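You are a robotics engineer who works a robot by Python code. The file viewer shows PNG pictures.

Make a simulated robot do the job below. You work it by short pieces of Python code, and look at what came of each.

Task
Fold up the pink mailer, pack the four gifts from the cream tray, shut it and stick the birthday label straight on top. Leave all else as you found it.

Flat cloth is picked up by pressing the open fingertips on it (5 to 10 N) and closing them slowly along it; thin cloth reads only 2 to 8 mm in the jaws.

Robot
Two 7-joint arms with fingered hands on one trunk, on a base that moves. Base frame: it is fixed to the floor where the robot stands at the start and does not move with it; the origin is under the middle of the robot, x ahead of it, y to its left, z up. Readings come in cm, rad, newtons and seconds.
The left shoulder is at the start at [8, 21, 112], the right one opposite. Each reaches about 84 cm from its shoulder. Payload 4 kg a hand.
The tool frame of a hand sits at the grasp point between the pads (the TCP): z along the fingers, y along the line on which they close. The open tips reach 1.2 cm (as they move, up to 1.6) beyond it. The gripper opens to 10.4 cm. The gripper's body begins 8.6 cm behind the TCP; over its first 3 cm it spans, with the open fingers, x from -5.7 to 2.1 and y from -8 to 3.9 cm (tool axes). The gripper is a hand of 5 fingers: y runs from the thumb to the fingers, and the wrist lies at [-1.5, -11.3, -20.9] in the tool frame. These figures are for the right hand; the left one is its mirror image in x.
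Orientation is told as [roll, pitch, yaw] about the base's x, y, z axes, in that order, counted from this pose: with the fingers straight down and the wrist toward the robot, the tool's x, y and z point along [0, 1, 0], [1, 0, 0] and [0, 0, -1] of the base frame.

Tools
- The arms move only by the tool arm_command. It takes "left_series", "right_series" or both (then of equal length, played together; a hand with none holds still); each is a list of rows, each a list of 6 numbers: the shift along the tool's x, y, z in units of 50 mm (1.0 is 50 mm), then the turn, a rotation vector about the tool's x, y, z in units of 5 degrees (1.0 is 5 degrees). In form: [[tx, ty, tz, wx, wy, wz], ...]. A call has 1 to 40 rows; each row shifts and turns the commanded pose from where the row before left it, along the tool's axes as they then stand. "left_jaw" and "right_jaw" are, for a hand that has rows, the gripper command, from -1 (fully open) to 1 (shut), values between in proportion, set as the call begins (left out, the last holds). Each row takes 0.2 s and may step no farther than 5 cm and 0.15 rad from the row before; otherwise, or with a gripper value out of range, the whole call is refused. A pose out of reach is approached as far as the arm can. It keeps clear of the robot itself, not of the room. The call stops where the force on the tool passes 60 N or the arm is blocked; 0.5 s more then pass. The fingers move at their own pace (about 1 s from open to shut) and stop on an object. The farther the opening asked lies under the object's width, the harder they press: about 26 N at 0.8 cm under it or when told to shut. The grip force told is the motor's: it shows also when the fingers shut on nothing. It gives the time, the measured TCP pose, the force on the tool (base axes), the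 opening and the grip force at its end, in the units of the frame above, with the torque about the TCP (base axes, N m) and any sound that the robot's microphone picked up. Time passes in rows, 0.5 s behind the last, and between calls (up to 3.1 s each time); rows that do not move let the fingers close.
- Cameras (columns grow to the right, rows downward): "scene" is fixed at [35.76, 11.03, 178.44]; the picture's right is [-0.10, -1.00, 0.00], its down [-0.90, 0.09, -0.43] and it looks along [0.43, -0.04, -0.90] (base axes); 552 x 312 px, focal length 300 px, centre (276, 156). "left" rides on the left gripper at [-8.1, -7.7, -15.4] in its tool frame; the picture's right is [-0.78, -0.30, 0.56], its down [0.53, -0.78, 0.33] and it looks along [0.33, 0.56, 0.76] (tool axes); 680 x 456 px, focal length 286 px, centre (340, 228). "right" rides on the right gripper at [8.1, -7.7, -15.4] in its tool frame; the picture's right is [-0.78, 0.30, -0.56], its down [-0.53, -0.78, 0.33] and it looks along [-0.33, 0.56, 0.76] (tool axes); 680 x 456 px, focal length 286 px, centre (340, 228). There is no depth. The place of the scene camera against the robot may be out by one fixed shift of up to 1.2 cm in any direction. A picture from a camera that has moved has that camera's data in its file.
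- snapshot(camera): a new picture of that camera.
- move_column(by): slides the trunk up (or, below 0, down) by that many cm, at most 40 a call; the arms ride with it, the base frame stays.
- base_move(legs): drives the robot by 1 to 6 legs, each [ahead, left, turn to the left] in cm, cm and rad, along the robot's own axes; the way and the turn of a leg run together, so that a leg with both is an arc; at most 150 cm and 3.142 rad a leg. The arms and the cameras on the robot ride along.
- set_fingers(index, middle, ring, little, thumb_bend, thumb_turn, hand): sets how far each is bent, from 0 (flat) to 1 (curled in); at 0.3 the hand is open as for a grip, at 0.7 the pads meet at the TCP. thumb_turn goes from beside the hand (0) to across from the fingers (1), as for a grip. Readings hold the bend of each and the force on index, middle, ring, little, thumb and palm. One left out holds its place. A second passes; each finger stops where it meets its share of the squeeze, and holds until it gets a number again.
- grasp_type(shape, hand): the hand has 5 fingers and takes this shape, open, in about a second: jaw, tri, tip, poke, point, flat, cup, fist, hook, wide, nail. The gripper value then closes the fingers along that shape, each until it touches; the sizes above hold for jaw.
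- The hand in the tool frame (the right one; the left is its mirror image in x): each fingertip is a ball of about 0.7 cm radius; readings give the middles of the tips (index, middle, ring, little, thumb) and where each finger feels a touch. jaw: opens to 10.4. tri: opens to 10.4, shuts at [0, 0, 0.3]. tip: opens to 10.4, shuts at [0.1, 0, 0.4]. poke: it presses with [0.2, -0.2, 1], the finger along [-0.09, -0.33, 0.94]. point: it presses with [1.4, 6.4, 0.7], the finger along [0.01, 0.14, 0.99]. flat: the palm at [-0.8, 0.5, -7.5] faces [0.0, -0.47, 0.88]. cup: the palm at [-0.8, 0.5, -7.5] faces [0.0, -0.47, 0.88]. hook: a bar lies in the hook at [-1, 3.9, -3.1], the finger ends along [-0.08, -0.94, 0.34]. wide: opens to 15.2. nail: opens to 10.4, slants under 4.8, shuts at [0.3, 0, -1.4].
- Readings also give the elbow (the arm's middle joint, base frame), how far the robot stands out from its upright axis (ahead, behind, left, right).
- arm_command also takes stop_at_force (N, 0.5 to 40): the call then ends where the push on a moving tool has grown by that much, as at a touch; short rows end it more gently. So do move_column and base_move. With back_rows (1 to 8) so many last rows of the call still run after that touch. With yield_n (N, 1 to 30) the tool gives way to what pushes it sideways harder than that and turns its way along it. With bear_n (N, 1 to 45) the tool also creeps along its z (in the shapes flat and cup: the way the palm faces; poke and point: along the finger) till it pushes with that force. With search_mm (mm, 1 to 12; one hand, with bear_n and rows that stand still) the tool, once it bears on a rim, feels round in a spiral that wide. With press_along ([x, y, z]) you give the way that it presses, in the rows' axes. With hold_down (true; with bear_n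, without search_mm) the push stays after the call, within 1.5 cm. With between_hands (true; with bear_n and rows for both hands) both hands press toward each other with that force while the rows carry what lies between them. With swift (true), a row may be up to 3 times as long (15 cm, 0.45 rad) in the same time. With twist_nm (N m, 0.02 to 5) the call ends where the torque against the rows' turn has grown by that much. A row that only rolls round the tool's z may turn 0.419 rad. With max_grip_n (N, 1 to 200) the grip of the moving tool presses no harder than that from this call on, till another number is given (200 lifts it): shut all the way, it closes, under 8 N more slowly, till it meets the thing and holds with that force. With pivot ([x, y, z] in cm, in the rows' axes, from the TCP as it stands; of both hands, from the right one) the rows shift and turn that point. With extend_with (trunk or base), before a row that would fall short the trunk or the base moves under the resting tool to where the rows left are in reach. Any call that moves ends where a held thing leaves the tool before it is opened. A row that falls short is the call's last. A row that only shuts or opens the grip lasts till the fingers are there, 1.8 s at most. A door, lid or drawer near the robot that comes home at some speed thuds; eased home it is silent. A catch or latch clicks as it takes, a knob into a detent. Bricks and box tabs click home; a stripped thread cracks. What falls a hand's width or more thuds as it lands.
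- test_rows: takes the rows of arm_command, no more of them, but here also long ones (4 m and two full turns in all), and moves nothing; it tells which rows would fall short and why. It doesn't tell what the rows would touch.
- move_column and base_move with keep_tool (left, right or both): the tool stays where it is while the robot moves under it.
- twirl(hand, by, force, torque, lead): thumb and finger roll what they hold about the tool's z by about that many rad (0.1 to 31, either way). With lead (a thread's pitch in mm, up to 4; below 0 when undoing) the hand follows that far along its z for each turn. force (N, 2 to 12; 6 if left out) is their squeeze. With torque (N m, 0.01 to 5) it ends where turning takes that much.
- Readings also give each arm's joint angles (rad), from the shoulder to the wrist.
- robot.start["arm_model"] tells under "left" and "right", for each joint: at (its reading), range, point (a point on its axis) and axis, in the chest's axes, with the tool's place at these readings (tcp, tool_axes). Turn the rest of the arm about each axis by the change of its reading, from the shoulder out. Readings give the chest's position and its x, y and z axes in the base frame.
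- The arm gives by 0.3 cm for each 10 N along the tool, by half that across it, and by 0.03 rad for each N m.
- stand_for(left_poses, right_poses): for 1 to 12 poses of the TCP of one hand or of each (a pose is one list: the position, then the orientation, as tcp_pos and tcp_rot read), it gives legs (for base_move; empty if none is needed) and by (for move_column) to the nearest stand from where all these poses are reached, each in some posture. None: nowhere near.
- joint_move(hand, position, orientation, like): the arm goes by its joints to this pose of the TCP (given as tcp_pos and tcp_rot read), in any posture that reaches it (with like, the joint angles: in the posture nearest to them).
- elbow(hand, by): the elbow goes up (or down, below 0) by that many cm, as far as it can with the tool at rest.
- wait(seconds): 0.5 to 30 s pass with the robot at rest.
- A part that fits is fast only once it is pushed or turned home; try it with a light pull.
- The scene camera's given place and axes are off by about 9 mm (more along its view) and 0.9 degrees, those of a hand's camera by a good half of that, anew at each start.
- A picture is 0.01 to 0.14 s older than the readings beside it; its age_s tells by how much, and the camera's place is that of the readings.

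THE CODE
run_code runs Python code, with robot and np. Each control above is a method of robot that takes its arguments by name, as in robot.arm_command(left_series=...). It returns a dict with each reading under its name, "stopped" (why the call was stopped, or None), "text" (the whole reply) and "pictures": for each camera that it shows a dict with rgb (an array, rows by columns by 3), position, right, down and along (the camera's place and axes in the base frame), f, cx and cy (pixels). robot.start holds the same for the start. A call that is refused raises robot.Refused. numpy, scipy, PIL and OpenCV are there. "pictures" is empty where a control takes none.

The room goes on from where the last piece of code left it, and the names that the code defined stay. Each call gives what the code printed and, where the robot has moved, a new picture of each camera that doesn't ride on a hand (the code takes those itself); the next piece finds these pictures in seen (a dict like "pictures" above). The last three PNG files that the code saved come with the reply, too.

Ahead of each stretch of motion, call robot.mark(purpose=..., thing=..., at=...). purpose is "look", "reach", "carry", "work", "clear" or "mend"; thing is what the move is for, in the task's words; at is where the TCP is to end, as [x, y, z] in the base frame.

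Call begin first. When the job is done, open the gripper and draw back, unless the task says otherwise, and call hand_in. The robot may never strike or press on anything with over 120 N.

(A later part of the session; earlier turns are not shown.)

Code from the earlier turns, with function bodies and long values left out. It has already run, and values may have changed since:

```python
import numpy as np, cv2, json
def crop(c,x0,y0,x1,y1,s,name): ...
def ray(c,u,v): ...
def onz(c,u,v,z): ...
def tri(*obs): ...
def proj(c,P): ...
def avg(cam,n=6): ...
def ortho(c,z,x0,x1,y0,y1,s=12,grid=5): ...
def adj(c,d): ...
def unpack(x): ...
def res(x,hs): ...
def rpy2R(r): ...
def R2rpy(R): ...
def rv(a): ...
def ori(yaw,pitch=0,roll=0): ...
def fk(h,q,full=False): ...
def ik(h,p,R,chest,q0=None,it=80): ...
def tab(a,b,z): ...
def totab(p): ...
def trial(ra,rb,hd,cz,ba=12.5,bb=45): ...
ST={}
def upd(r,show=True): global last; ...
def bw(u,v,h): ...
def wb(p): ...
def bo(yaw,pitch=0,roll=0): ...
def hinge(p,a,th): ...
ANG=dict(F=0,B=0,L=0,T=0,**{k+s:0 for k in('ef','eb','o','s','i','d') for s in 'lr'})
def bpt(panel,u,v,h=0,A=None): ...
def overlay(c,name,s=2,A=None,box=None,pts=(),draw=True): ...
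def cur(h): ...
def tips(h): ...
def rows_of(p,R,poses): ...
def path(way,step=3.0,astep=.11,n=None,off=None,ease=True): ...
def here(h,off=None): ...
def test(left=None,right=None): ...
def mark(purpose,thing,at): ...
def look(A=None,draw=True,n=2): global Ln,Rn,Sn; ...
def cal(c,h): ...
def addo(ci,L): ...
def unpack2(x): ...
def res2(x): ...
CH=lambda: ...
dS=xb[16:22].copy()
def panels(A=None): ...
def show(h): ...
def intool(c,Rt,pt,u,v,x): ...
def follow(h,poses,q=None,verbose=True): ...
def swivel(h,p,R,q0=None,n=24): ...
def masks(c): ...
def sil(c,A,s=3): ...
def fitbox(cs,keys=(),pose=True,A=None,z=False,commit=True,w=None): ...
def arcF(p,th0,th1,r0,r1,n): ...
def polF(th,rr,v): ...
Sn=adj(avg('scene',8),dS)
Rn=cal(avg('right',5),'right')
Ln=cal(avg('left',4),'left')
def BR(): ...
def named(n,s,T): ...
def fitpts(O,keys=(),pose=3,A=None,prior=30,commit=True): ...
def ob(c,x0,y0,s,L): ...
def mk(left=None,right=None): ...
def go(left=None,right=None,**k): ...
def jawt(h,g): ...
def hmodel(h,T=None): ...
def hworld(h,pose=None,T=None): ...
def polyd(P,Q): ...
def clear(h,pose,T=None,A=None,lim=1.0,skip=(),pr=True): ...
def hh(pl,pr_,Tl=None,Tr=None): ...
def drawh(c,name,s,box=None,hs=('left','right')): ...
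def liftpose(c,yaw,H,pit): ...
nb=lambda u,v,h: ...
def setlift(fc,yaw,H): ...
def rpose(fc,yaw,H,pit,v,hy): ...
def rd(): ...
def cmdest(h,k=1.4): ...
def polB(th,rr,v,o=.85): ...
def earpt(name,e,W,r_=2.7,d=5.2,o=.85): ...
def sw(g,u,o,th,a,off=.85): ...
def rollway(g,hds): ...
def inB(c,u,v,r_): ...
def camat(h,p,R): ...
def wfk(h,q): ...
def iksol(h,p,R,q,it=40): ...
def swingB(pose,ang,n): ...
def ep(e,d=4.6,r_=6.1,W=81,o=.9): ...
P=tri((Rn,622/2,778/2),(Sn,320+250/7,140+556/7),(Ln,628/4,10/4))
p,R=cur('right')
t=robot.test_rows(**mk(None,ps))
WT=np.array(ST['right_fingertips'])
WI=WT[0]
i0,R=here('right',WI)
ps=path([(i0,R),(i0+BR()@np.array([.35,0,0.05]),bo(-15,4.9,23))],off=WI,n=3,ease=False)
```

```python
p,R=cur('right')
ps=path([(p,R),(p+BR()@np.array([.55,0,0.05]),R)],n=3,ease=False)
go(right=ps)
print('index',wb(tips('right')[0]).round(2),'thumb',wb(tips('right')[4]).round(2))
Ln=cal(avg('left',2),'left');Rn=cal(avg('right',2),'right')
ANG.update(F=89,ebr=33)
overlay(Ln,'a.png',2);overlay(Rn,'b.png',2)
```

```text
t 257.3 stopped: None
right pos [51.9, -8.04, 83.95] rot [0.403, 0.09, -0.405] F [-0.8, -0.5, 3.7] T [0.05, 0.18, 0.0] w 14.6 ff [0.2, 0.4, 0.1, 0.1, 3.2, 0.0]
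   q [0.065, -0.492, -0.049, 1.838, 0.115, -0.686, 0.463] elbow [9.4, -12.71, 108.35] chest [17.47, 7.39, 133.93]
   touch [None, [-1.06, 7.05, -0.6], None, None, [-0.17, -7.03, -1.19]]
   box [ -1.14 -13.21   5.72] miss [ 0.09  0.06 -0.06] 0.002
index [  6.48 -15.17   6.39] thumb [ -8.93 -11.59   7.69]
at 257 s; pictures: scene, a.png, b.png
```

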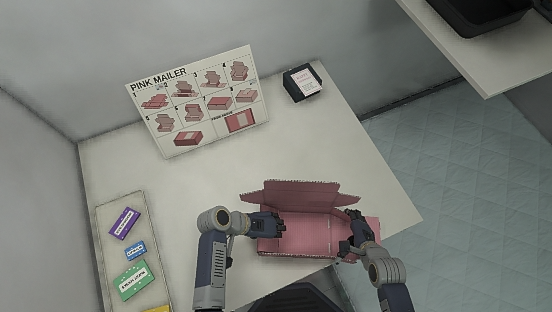

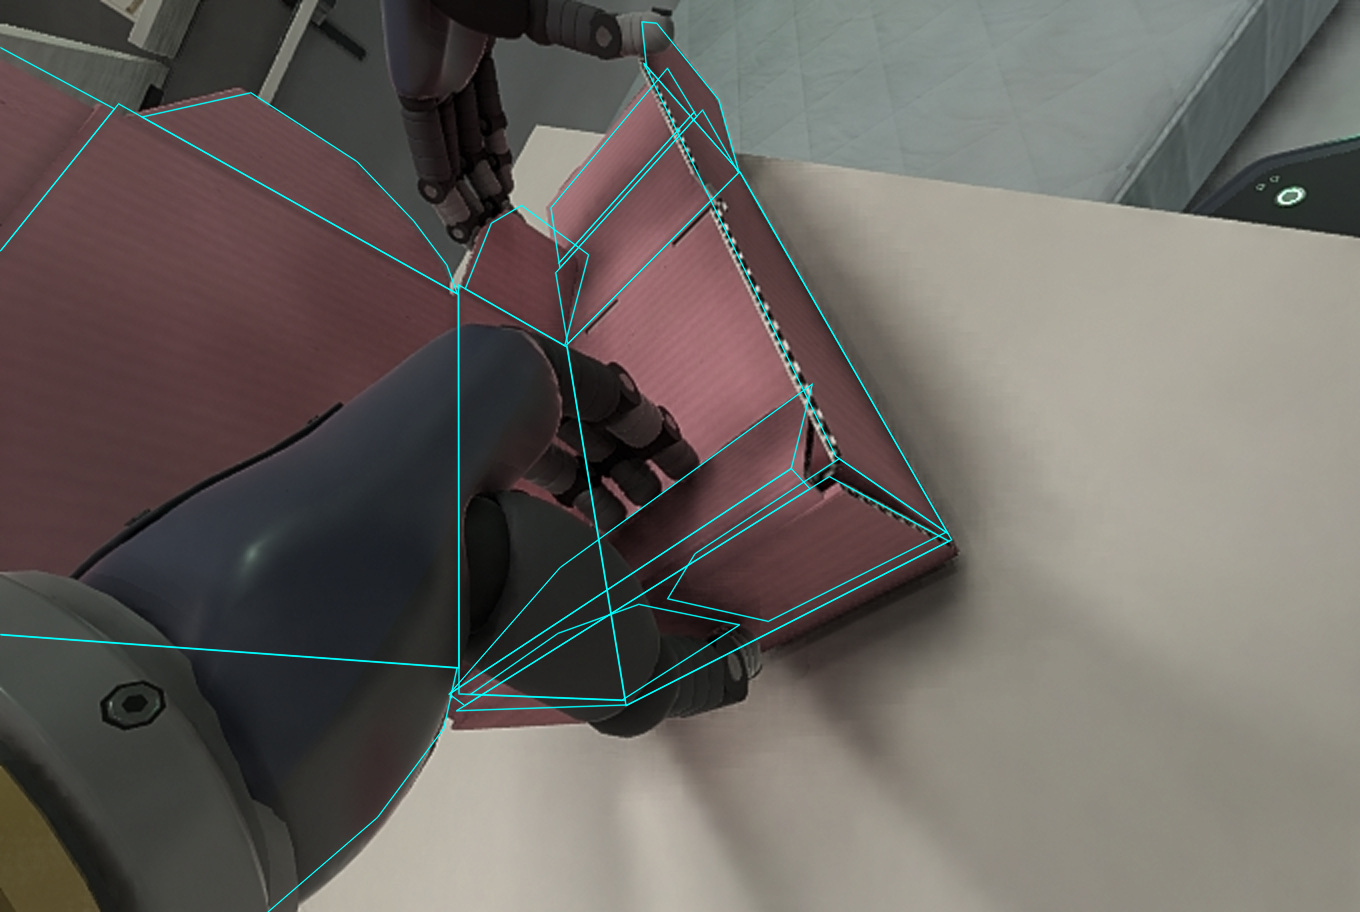

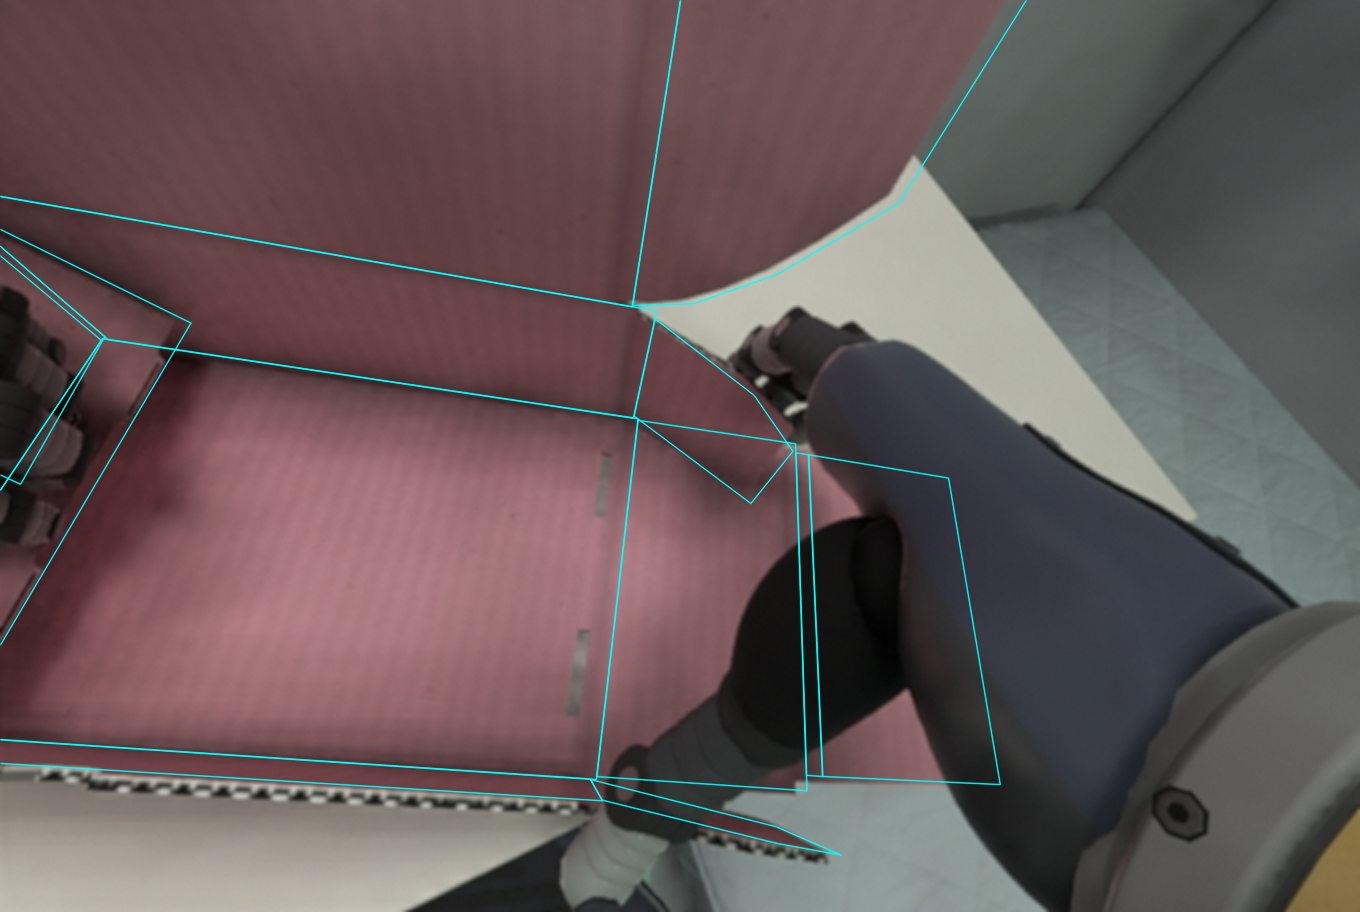

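```python
mark('work','pink mailer (press the left inner wall against the ears)',cur('left')[0])
r=upd(robot.set_fingers(index=.85,middle=.85,ring=.85,little=.8,hand='left'))
show('left');show('right'); print(ST['left_bend'],ST['left_fingertips']); print([l for l in r['text'].split('\n') if 'ound' in l or 'lick' in l or 'eard' in l])
print([wb(t).round(2) for t in tips('left')])
ANG.update(sl=85,il=90,ol=89)
look()
```

```text
t 258.5 stopped: None
left pos [55.11, 14.62, 82.82] rot [0.118, -0.06, -1.676] F [-0.4, -1.5, 0.7] T [-0.01, -0.01, -0.08] w 4.86 ff [0.0, 1.1, 1.5, 0.0, 1.0, 0.1]
   q [0.075, 0.059, -0.126, 1.424, 0.724, -1.442, -1.742] elbow [25.2, 28.85, 103.7] chest [17.47, 7.36, 133.93]
   touch [None, [0.92, 0.9, 0.6], [3.25, 0.5, 0.11], None, [-0.07, -2.48, 0.21]]
right pos [51.92, -8.05, 83.95] rot [0.403, 0.09, -0.405] F [-0.2, -0.6, 2.9] T [0.0, 0.15, -0.01] w 14.51 ff [0.3, 0.6, 0.0, 0.0, 2.9, 0.0]
   q [0.065, -0.492, -0.051, 1.838, 0.115, -0.686, 0.463] elbow [9.4, -12.71, 108.35] chest [17.47, 7.36, 133.93]
   touch [[0.76, 6.95, -2.0], [-1.13, 6.88, -0.61], None, None, [-0.08, -6.99, -1.25]]
[0.5, 0.7, 0.71, 0.72, 0.55, 1.0] [[-0.74, 3.15, 0.6], [1.14, 1.28, -0.09], [2.79, 0.94, -0.68], [4.14, 0.54, -1.49], [-0.11, -3.18, 0.31]]
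[]
[array([-1.77,  6.47,  4.1 ]), array([-0.06,  8.46,  4.89]), array([1.49, 8.91, 5.65]), array([2.72, 9.41, 6.59]), array([-1.43, 12.83,  4.08])]
at 259 s; pictures: scene, a.png, b.png, c.png
```

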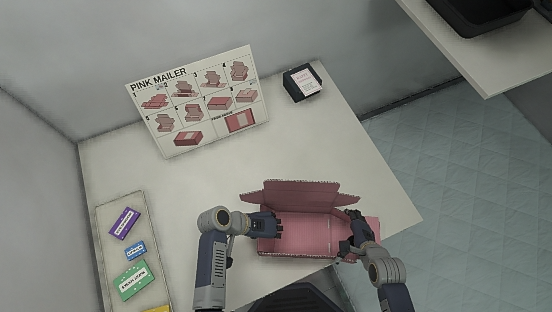

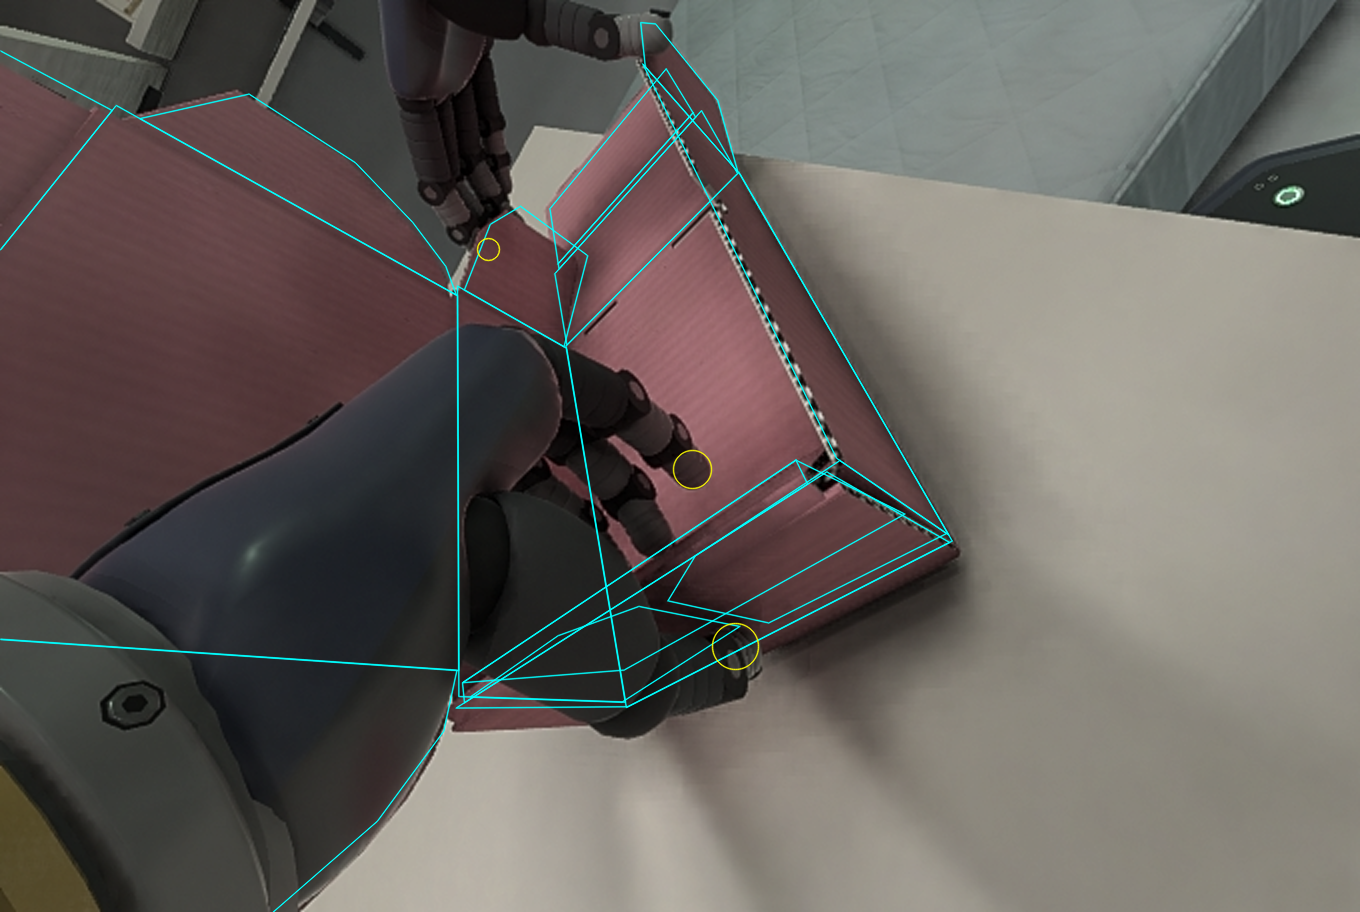

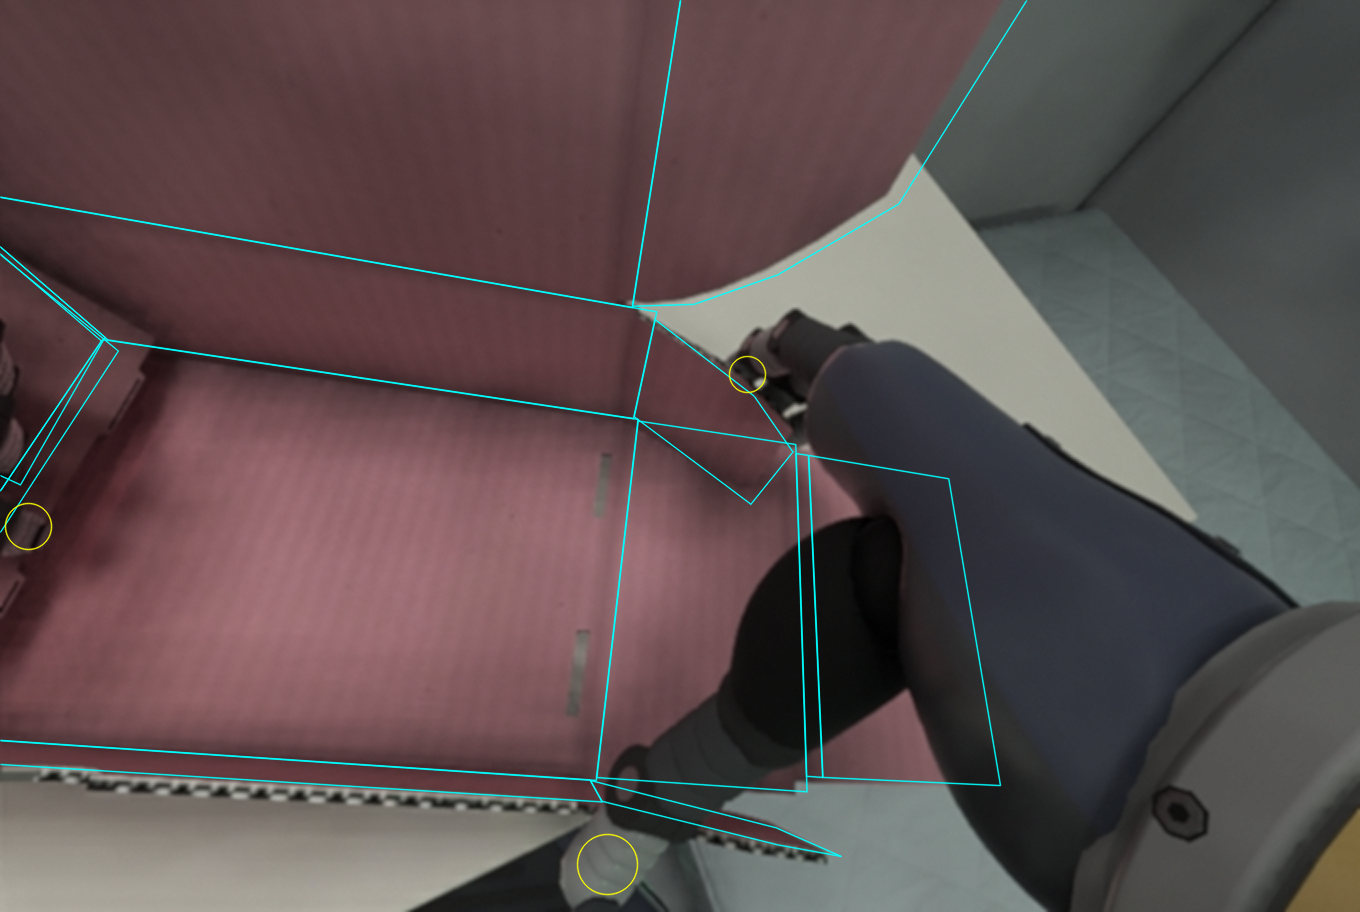

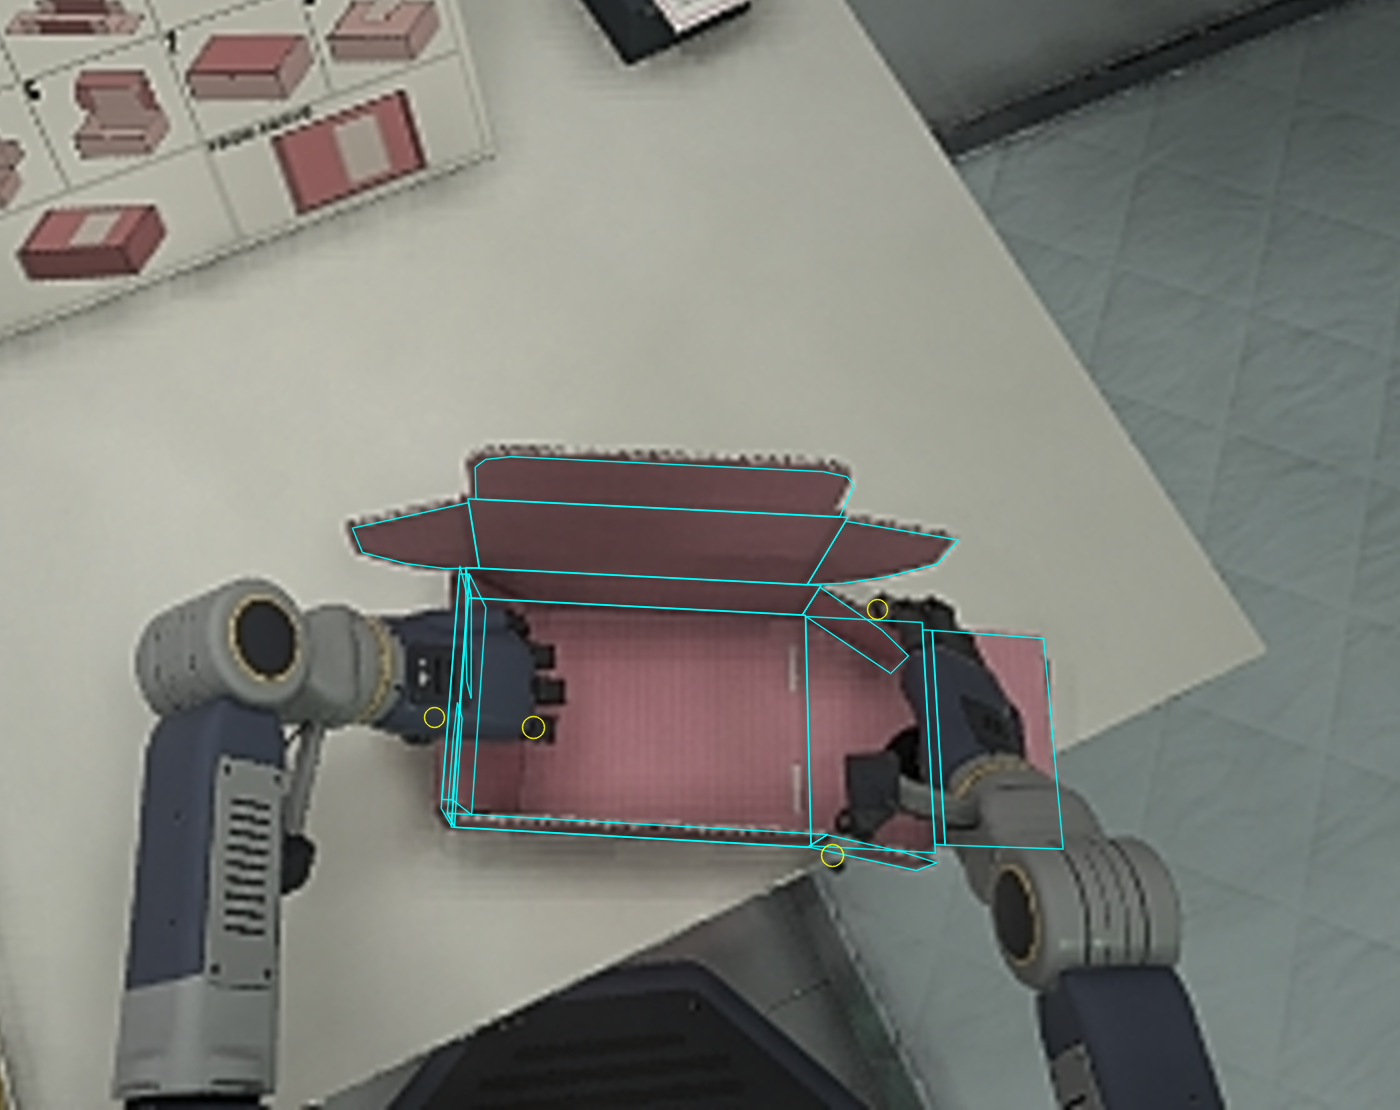

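```python
pl,Rl=cur('left'); th=np.array(ST['left_fingertips'][4]); t0=pl+Rl@th
psl=path([(t0,Rl),(t0+[0,0,-1.35],bo(-90,2,2))],off=th,n=4,ease=False)
print([wb(psl[-1][0]+psl[-1][1]@t).round(2) for t in np.array(ST['left_fingertips'])])
mark('work','pink mailer (press the left inner wall against the ears)',psl[-1][0])
go(left=psl,stop_at_force=9)
if not last['stopped']:
    r=upd(robot.set_fingers(index=.88,middle=.88,ring=.88,little=.85,thumb_bend=.58,hand='left'))
    show('left');show('right'); print(ST['left_bend'],ST['left_fingertips']); print(r['text'][-400:])
    print([wb(t).round(2) for t in tips('left')])
look()
```

```text
[array([-2.05,  6.51,  2.2 ]), array([-0.19,  8.35,  3.02]), array([1.44, 8.67, 3.68]), array([2.76, 9.04, 4.55]), array([-1.43, 12.83,  2.73])]
t 259.9 stopped: None
left pos [55.04, 14.59, 81.07] rot [0.033, 0.042, -1.715] F [-0.5, -2.7, 0.9] T [0.07, -0.02, -0.09] w 4.9 ff [0.0, 0.0, 0.0, 2.8, 1.7, 0.1]
   q [0.031, 0.134, -0.169, 1.326, 0.632, -1.456, -1.663] elbow [27.51, 29.15, 103.77] chest [17.51, 7.36, 133.93]
   touch [None, None, None, [3.61, -1.08, -1.64], [-0.1, -2.66, 0.29]]
   box [-1.3   9.64  2.84] miss [ 0.03 -0.01 -0.09] 0.007
t 261.1 stopped: None
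left pos [55.08, 14.68, 81.04] rot [0.033, 0.046, -1.717] F [-0.7, -0.2, 2.4] T [0.2, -0.03, -0.22] w 2.13 ff [0.0, 2.5, 4.9, 3.8, 10.3, 0.0]
   q [0.031, 0.136, -0.171, 1.328, 0.628, -1.459, -1.66] elbow [27.51, 29.15, 103.77] chest [17.47, 7.39, 133.93]
   touch [None, [0.63, -1.03, -0.57], [2.92, -1.07, -1.22], [3.55, -1.26, -2.01], [0.02, -2.63, 0.47]]
right pos [51.9, -8.03, 83.91] rot [0.403, 0.089, -0.403] F [0.4, -0.4, 2.4] T [0.04, 0.14, 0.03] w 14.49 ff [0.2, 0.6, 0.0, 0.0, 2.0, 0.0]
   q [0.065, -0.494, -0.051, 1.836, 0.113, -0.682, 0.463] elbow [9.4, -12.71, 108.35] chest [17.47, 7.39, 133.93]
   touch [None, [-1.06, 6.93, -0.64], None, None, [-0.05, -6.94, -1.35]]
[0.72, 0.77, 0.78, 0.8, 0.58, 1.0] [[-0.71, 0.36, 0.01], [0.94, -0.42, -1.14], [2.6, -0.62, -1.73], [3.39, -1.05, -2.59], [-0.03, -3.08, 0.46]]
 -6.94, -1.35]]
right_joint angles: [0.065, -0.494, -0.051, 1.836, 0.113, -0.682, 0.463]
right_elbow: [9.4, -12.71, 108.35]
trunk travel left (down, up): [-71.3, 12.7]
robot x, y, heading: [17.35, 7.76, -0.001]
stands out: [43.8, 27.0, 27.6, 27.9]
chest position: [17.47, 7.39, 133.93]
chest axes: [[1.0, -0.0015, -0.0008], [0.0015, 1.0, 0.0], [0.0008, 0.0, 1.0]]
stops so far: 1, the hardest at 61 N
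[array([-1.98,  9.38,  2.76]), array([-0.37, 10.1 ,  4.  ]), array([ 1.27, 10.26,  4.65]), array([ 2.04, 10.65,  5.56]), array([-1.28, 12.83,  2.49])]
at 261 s; pictures: scene, a.png, b.png, c.png
```

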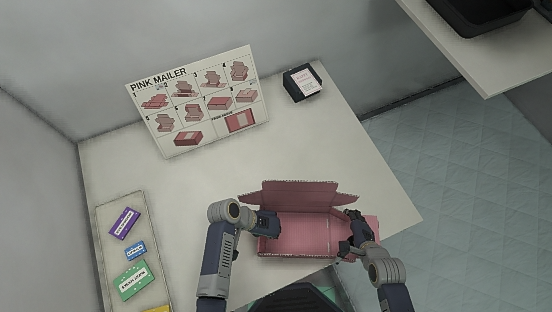

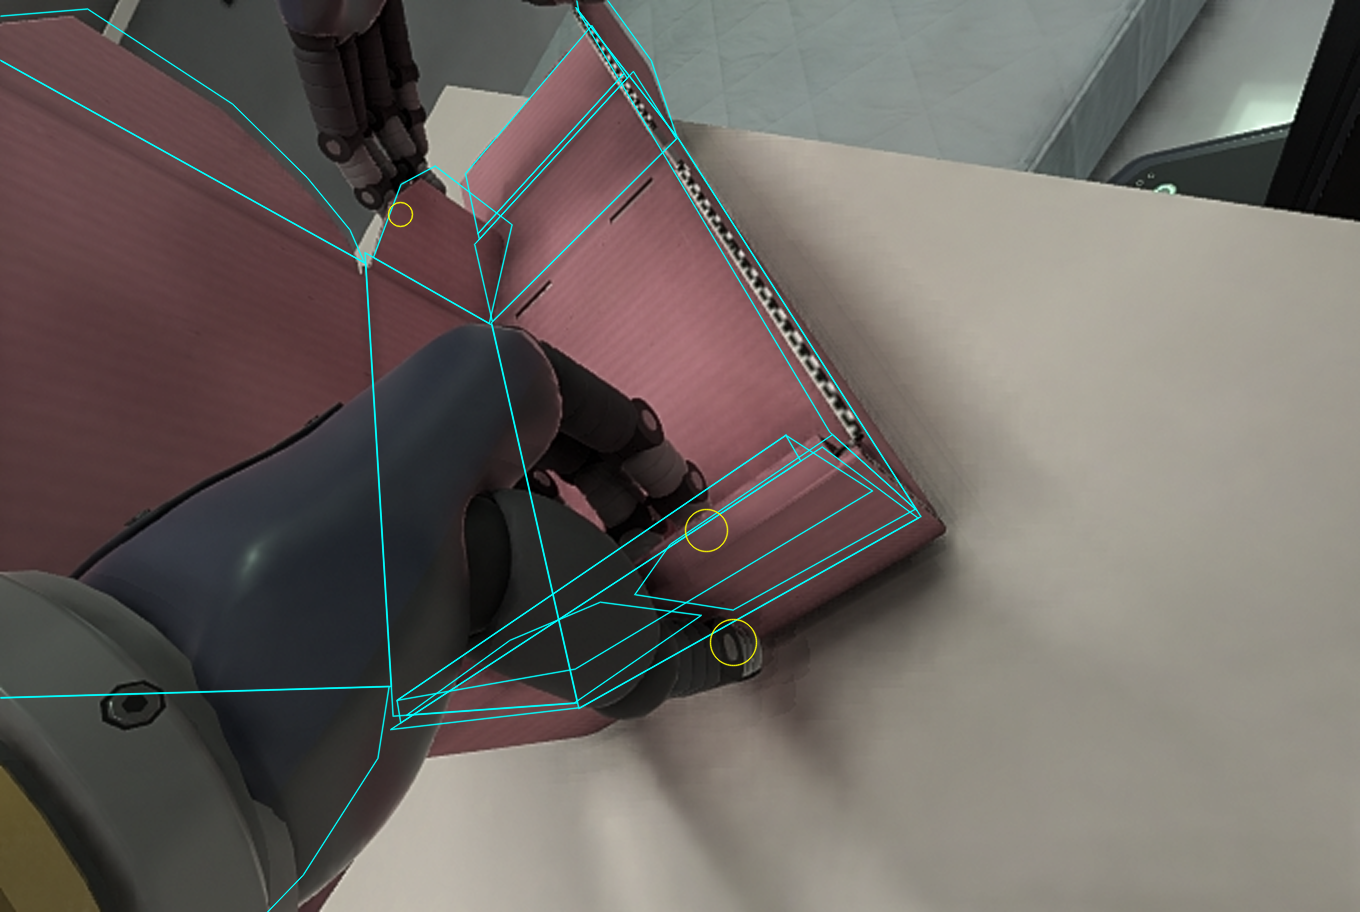

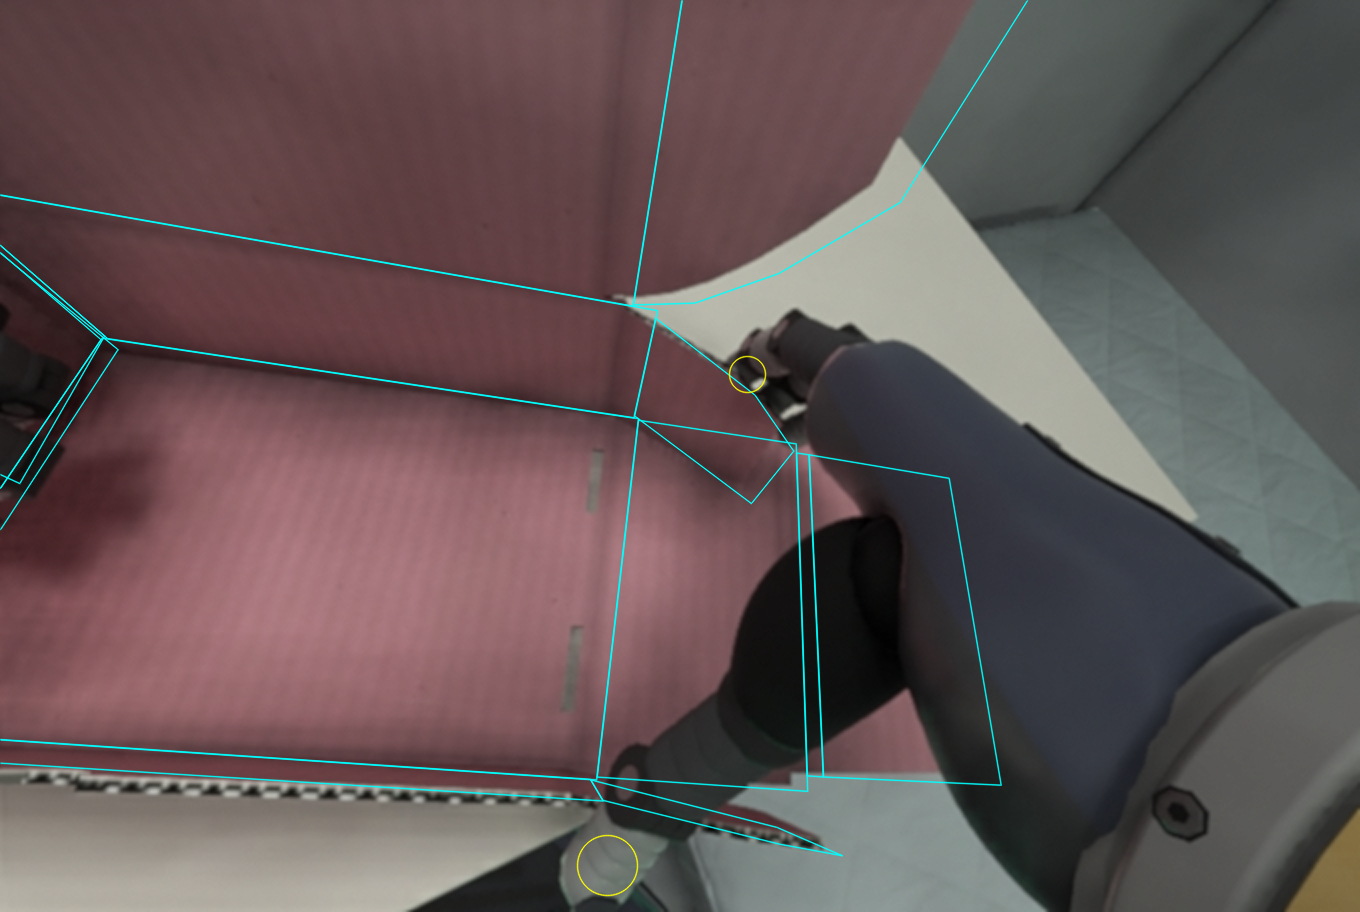

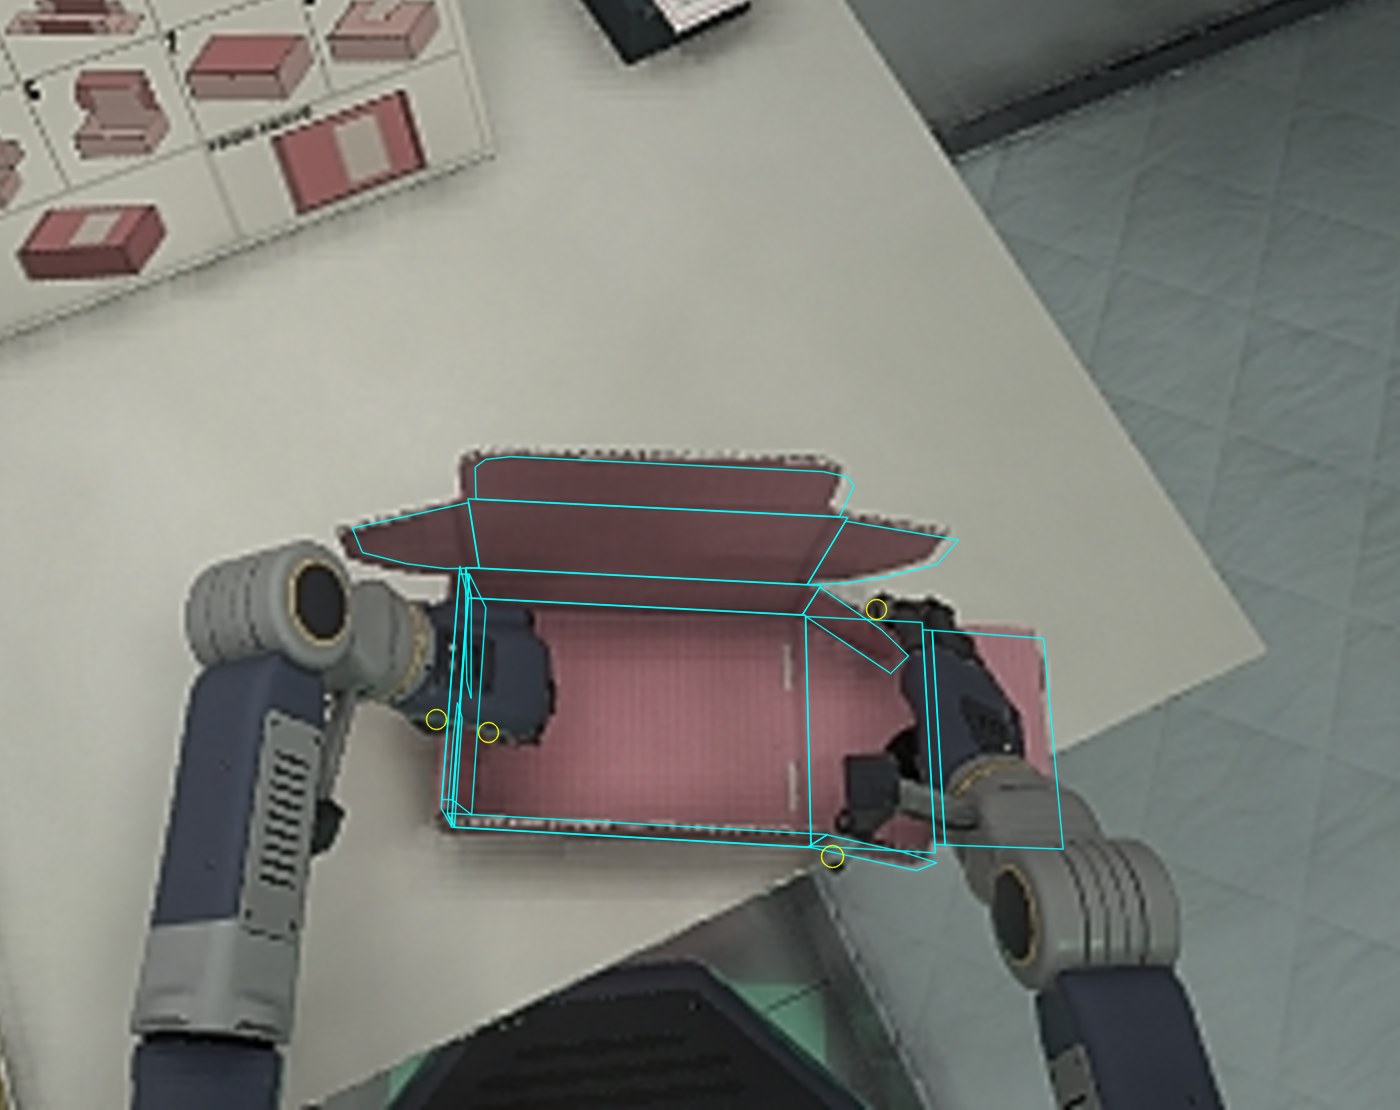

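```python
crop(Ln,320,180,500,320,7,'a.png'); 
im=Rn['rgb'].astype(float); crop((np.clip(im*2.2,0,255)).astype(np.uint8),0,100,160,330,5,'b.png'); 
S5=adj(avg('scene',8),dS); crop((np.clip(S5['rgb'].astype(float)*1.6,0,255)).astype(np.uint8),245,195,305,265,14,'c.png')
print(last['text'][:1100])
```

```text
time_s: 261.1
left_tcp_pos: [55.08, 14.68, 81.04]
left_tcp_rot: [0.033, 0.046, -1.717]
left_ft_force: [-0.7, -0.2, 2.4]
left_mean force: [-0.75, 0.14, 1.64]
left_wrist_torque: [0.2, -0.03, -0.22]
left_gripper_width: 2.13
left_finger_force: 10.3
left_shape: fingers
left_bend: [0.72, 0.77, 0.78, 0.8, 0.58, 1.0]
left_finger forces: [0.0, 2.5, 4.9, 3.8, 10.3, 0.0]
left_fingertips: [[-0.71, 0.36, 0.01], [0.94, -0.42, -1.14], [2.6, -0.62, -1.73], [3.39, -1.05, -2.59], [-0.03, -3.08, 0.46]]
left_touch: [-, [0.63, -1.03, -0.57], [2.92, -1.07, -1.22], [3.55, -1.26, -2.01], [0.02, -2.63, 0.47]]
left_joint angles: [0.031, 0.136, -0.171, 1.328, 0.628, -1.459, -1.66]
left_elbow: [27.51, 29.15, 103.77]
right_tcp_pos: [51.9, -8.03, 83.91]
right_tcp_rot: [0.403, 0.089, -0.403]
right_ft_force: [0.4, -0.4, 2.4]
right_mean force: [0.18, 0.42, 1.86]
right_wrist_torque: [0.04, 0.14, 0.03]
right_gripper_width: 14.49
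right_finger_force: 4.7
right_shape: wide
right_bend: [0.19, 0.21, 0.21, 0.12, 0.0, 1.0]
right_finger forces: [0.2, 0.6, 0.0, 0.0, 2.0, 0.0]
right_fingertips: [[0.55, 7.74, -1.14], [-1.12, 7.5
at 261 s; pictures: a.png, b.png, c.png
```

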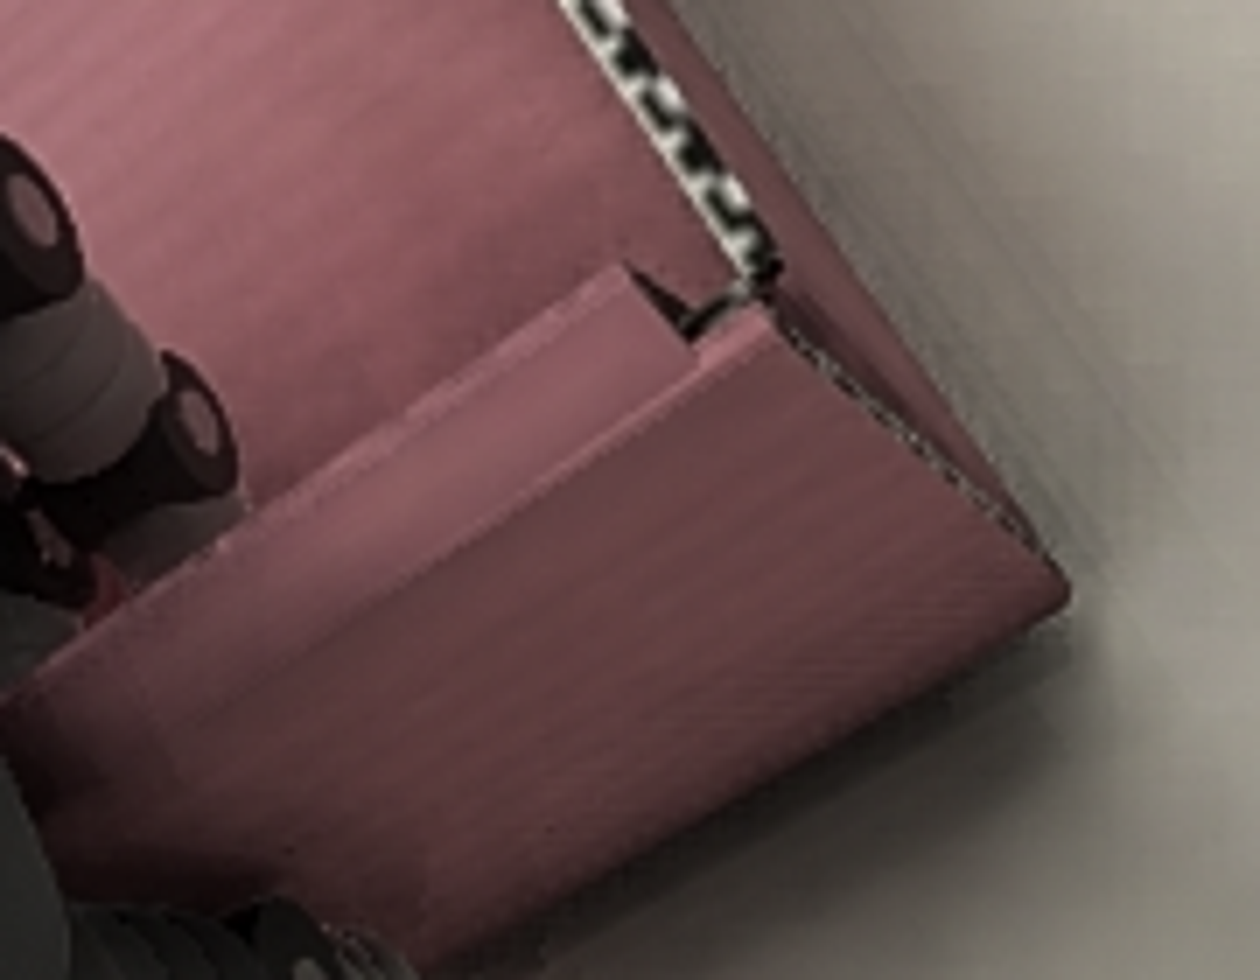

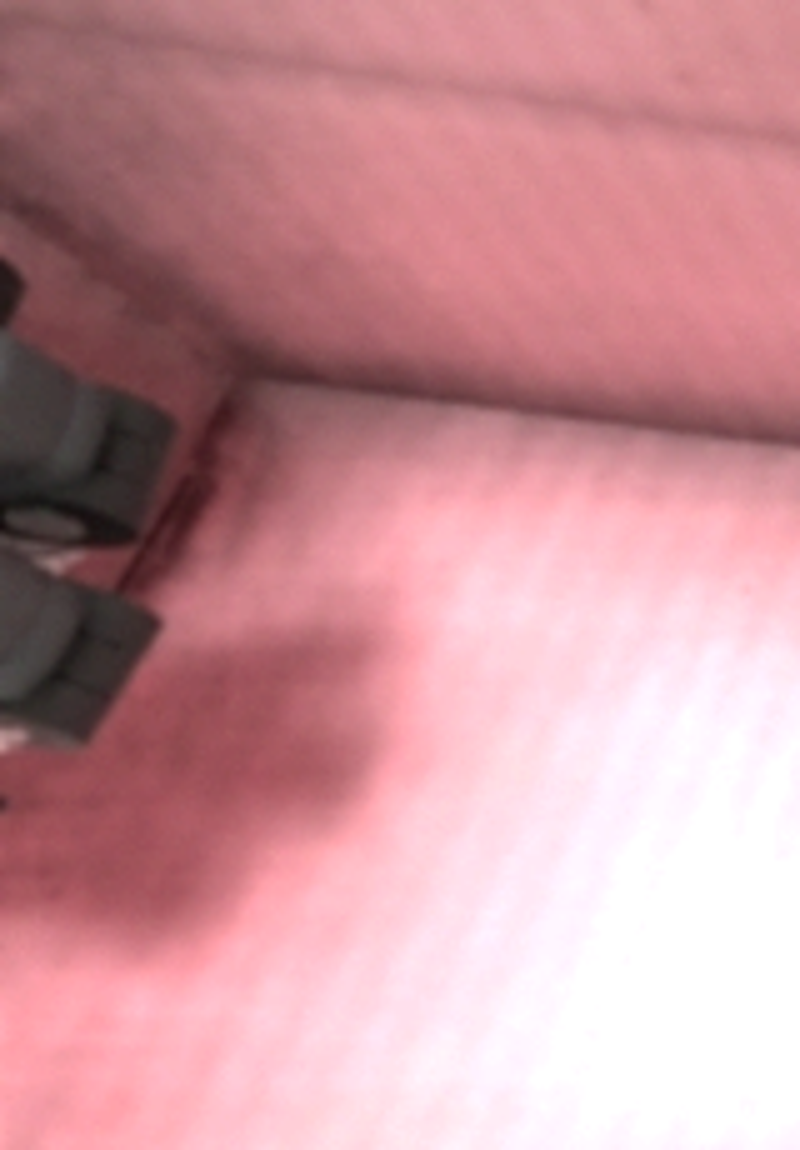

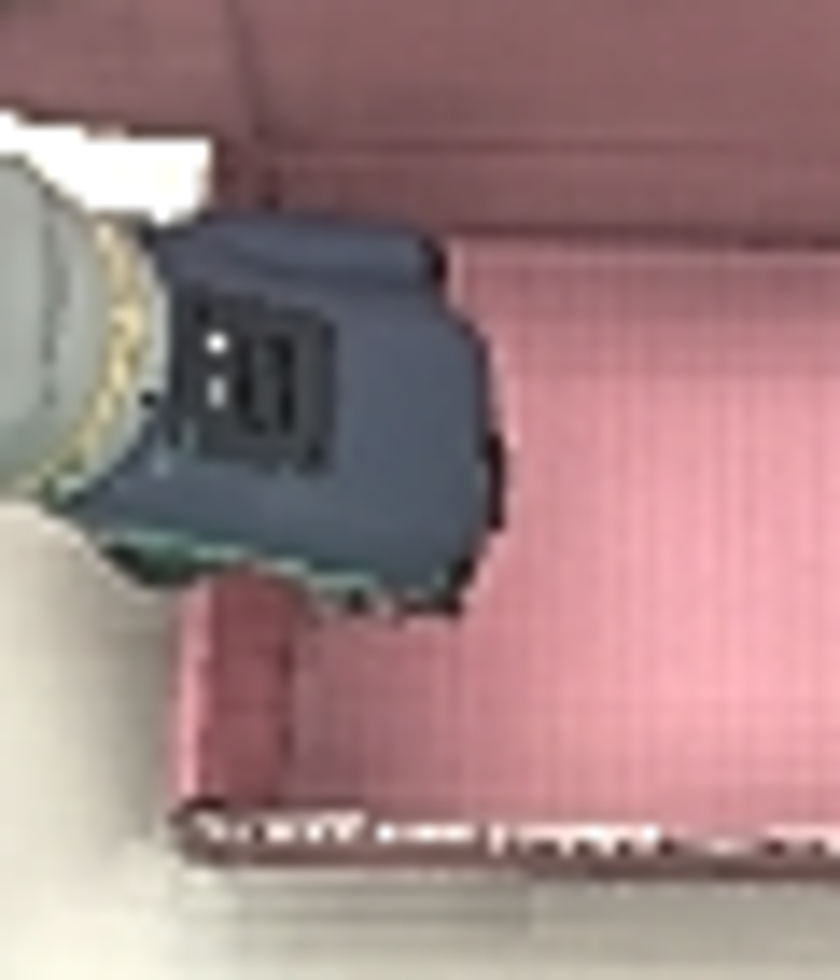

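```python
def snd(r=None):
    r=r or last; print('  SOUND:',[l for l in r['text'].split('\n') if any(w in l.lower() for w in('sound','click','heard','thud','microphone'))])
pl,Rl=cur('left')
tg=pl+BR()@np.array([0,1.5,0.0])
psl=path([(pl,Rl),(tg,bo(-93,0,2))],n=6,ease=False); psl+=[psl[-1]]*2
mark('work','pink mailer (lock the left wall)',tg)
go(left=psl,left_jaw=1,max_grip_n=26); snd(); print(ST['left_fingertips'],ST['left_mean force']); show('right')
look(draw=False)
```

```text
t 262.8 stopped: None
left pos [55.45, 16.25, 80.96] rot [0.039, -0.011, -1.76] F [0.5, -0.8, -0.2] T [0.02, -0.04, 0.09] w 0.88 ff [17.7, 3.3, 0.9, 0.0, 20.9, 0.1]
   q [0.079, 0.157, -0.136, 1.283, 0.677, -1.515, -1.78] elbow [28.36, 29.18, 103.81] chest [17.52, 7.37, 133.93]
   touch [[-0.74, 0.58, 0.47], [0.99, 0.55, 0.2], [2.71, 0.35, -0.09], None, [0.01, -0.45, 0.18]]
   box [-1.13 11.34  2.73] miss [ 0.15  0.09 -0.08] 0.014
  SOUND: []
[[-0.66, 0.87, 0.37], [1.01, 1.01, 0.19], [2.68, 0.91, -0.08], [4.2, 1.13, -1.35], [-0.09, -0.88, 0.1]] [0.76, -1.11, 0.03]
right pos [51.9, -8.0, 83.9] rot [0.403, 0.089, -0.403] F [-1.2, 0.6, 2.3] T [0.08, 0.11, 0.01] w 14.57 ff [1.0, 0.1, 0.0, 0.0, 2.4, 0.0]
   q [0.063, -0.494, -0.051, 1.836, 0.115, -0.682, 0.461] elbow [9.4, -12.71, 108.35] chest [17.52, 7.37, 133.93]
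   touch [[0.77, 7.04, -1.54], None, None, None, [-0.13, -6.76, -1.34]]
at 263 s; pictures: scene, a.png, b.png, c.png
```

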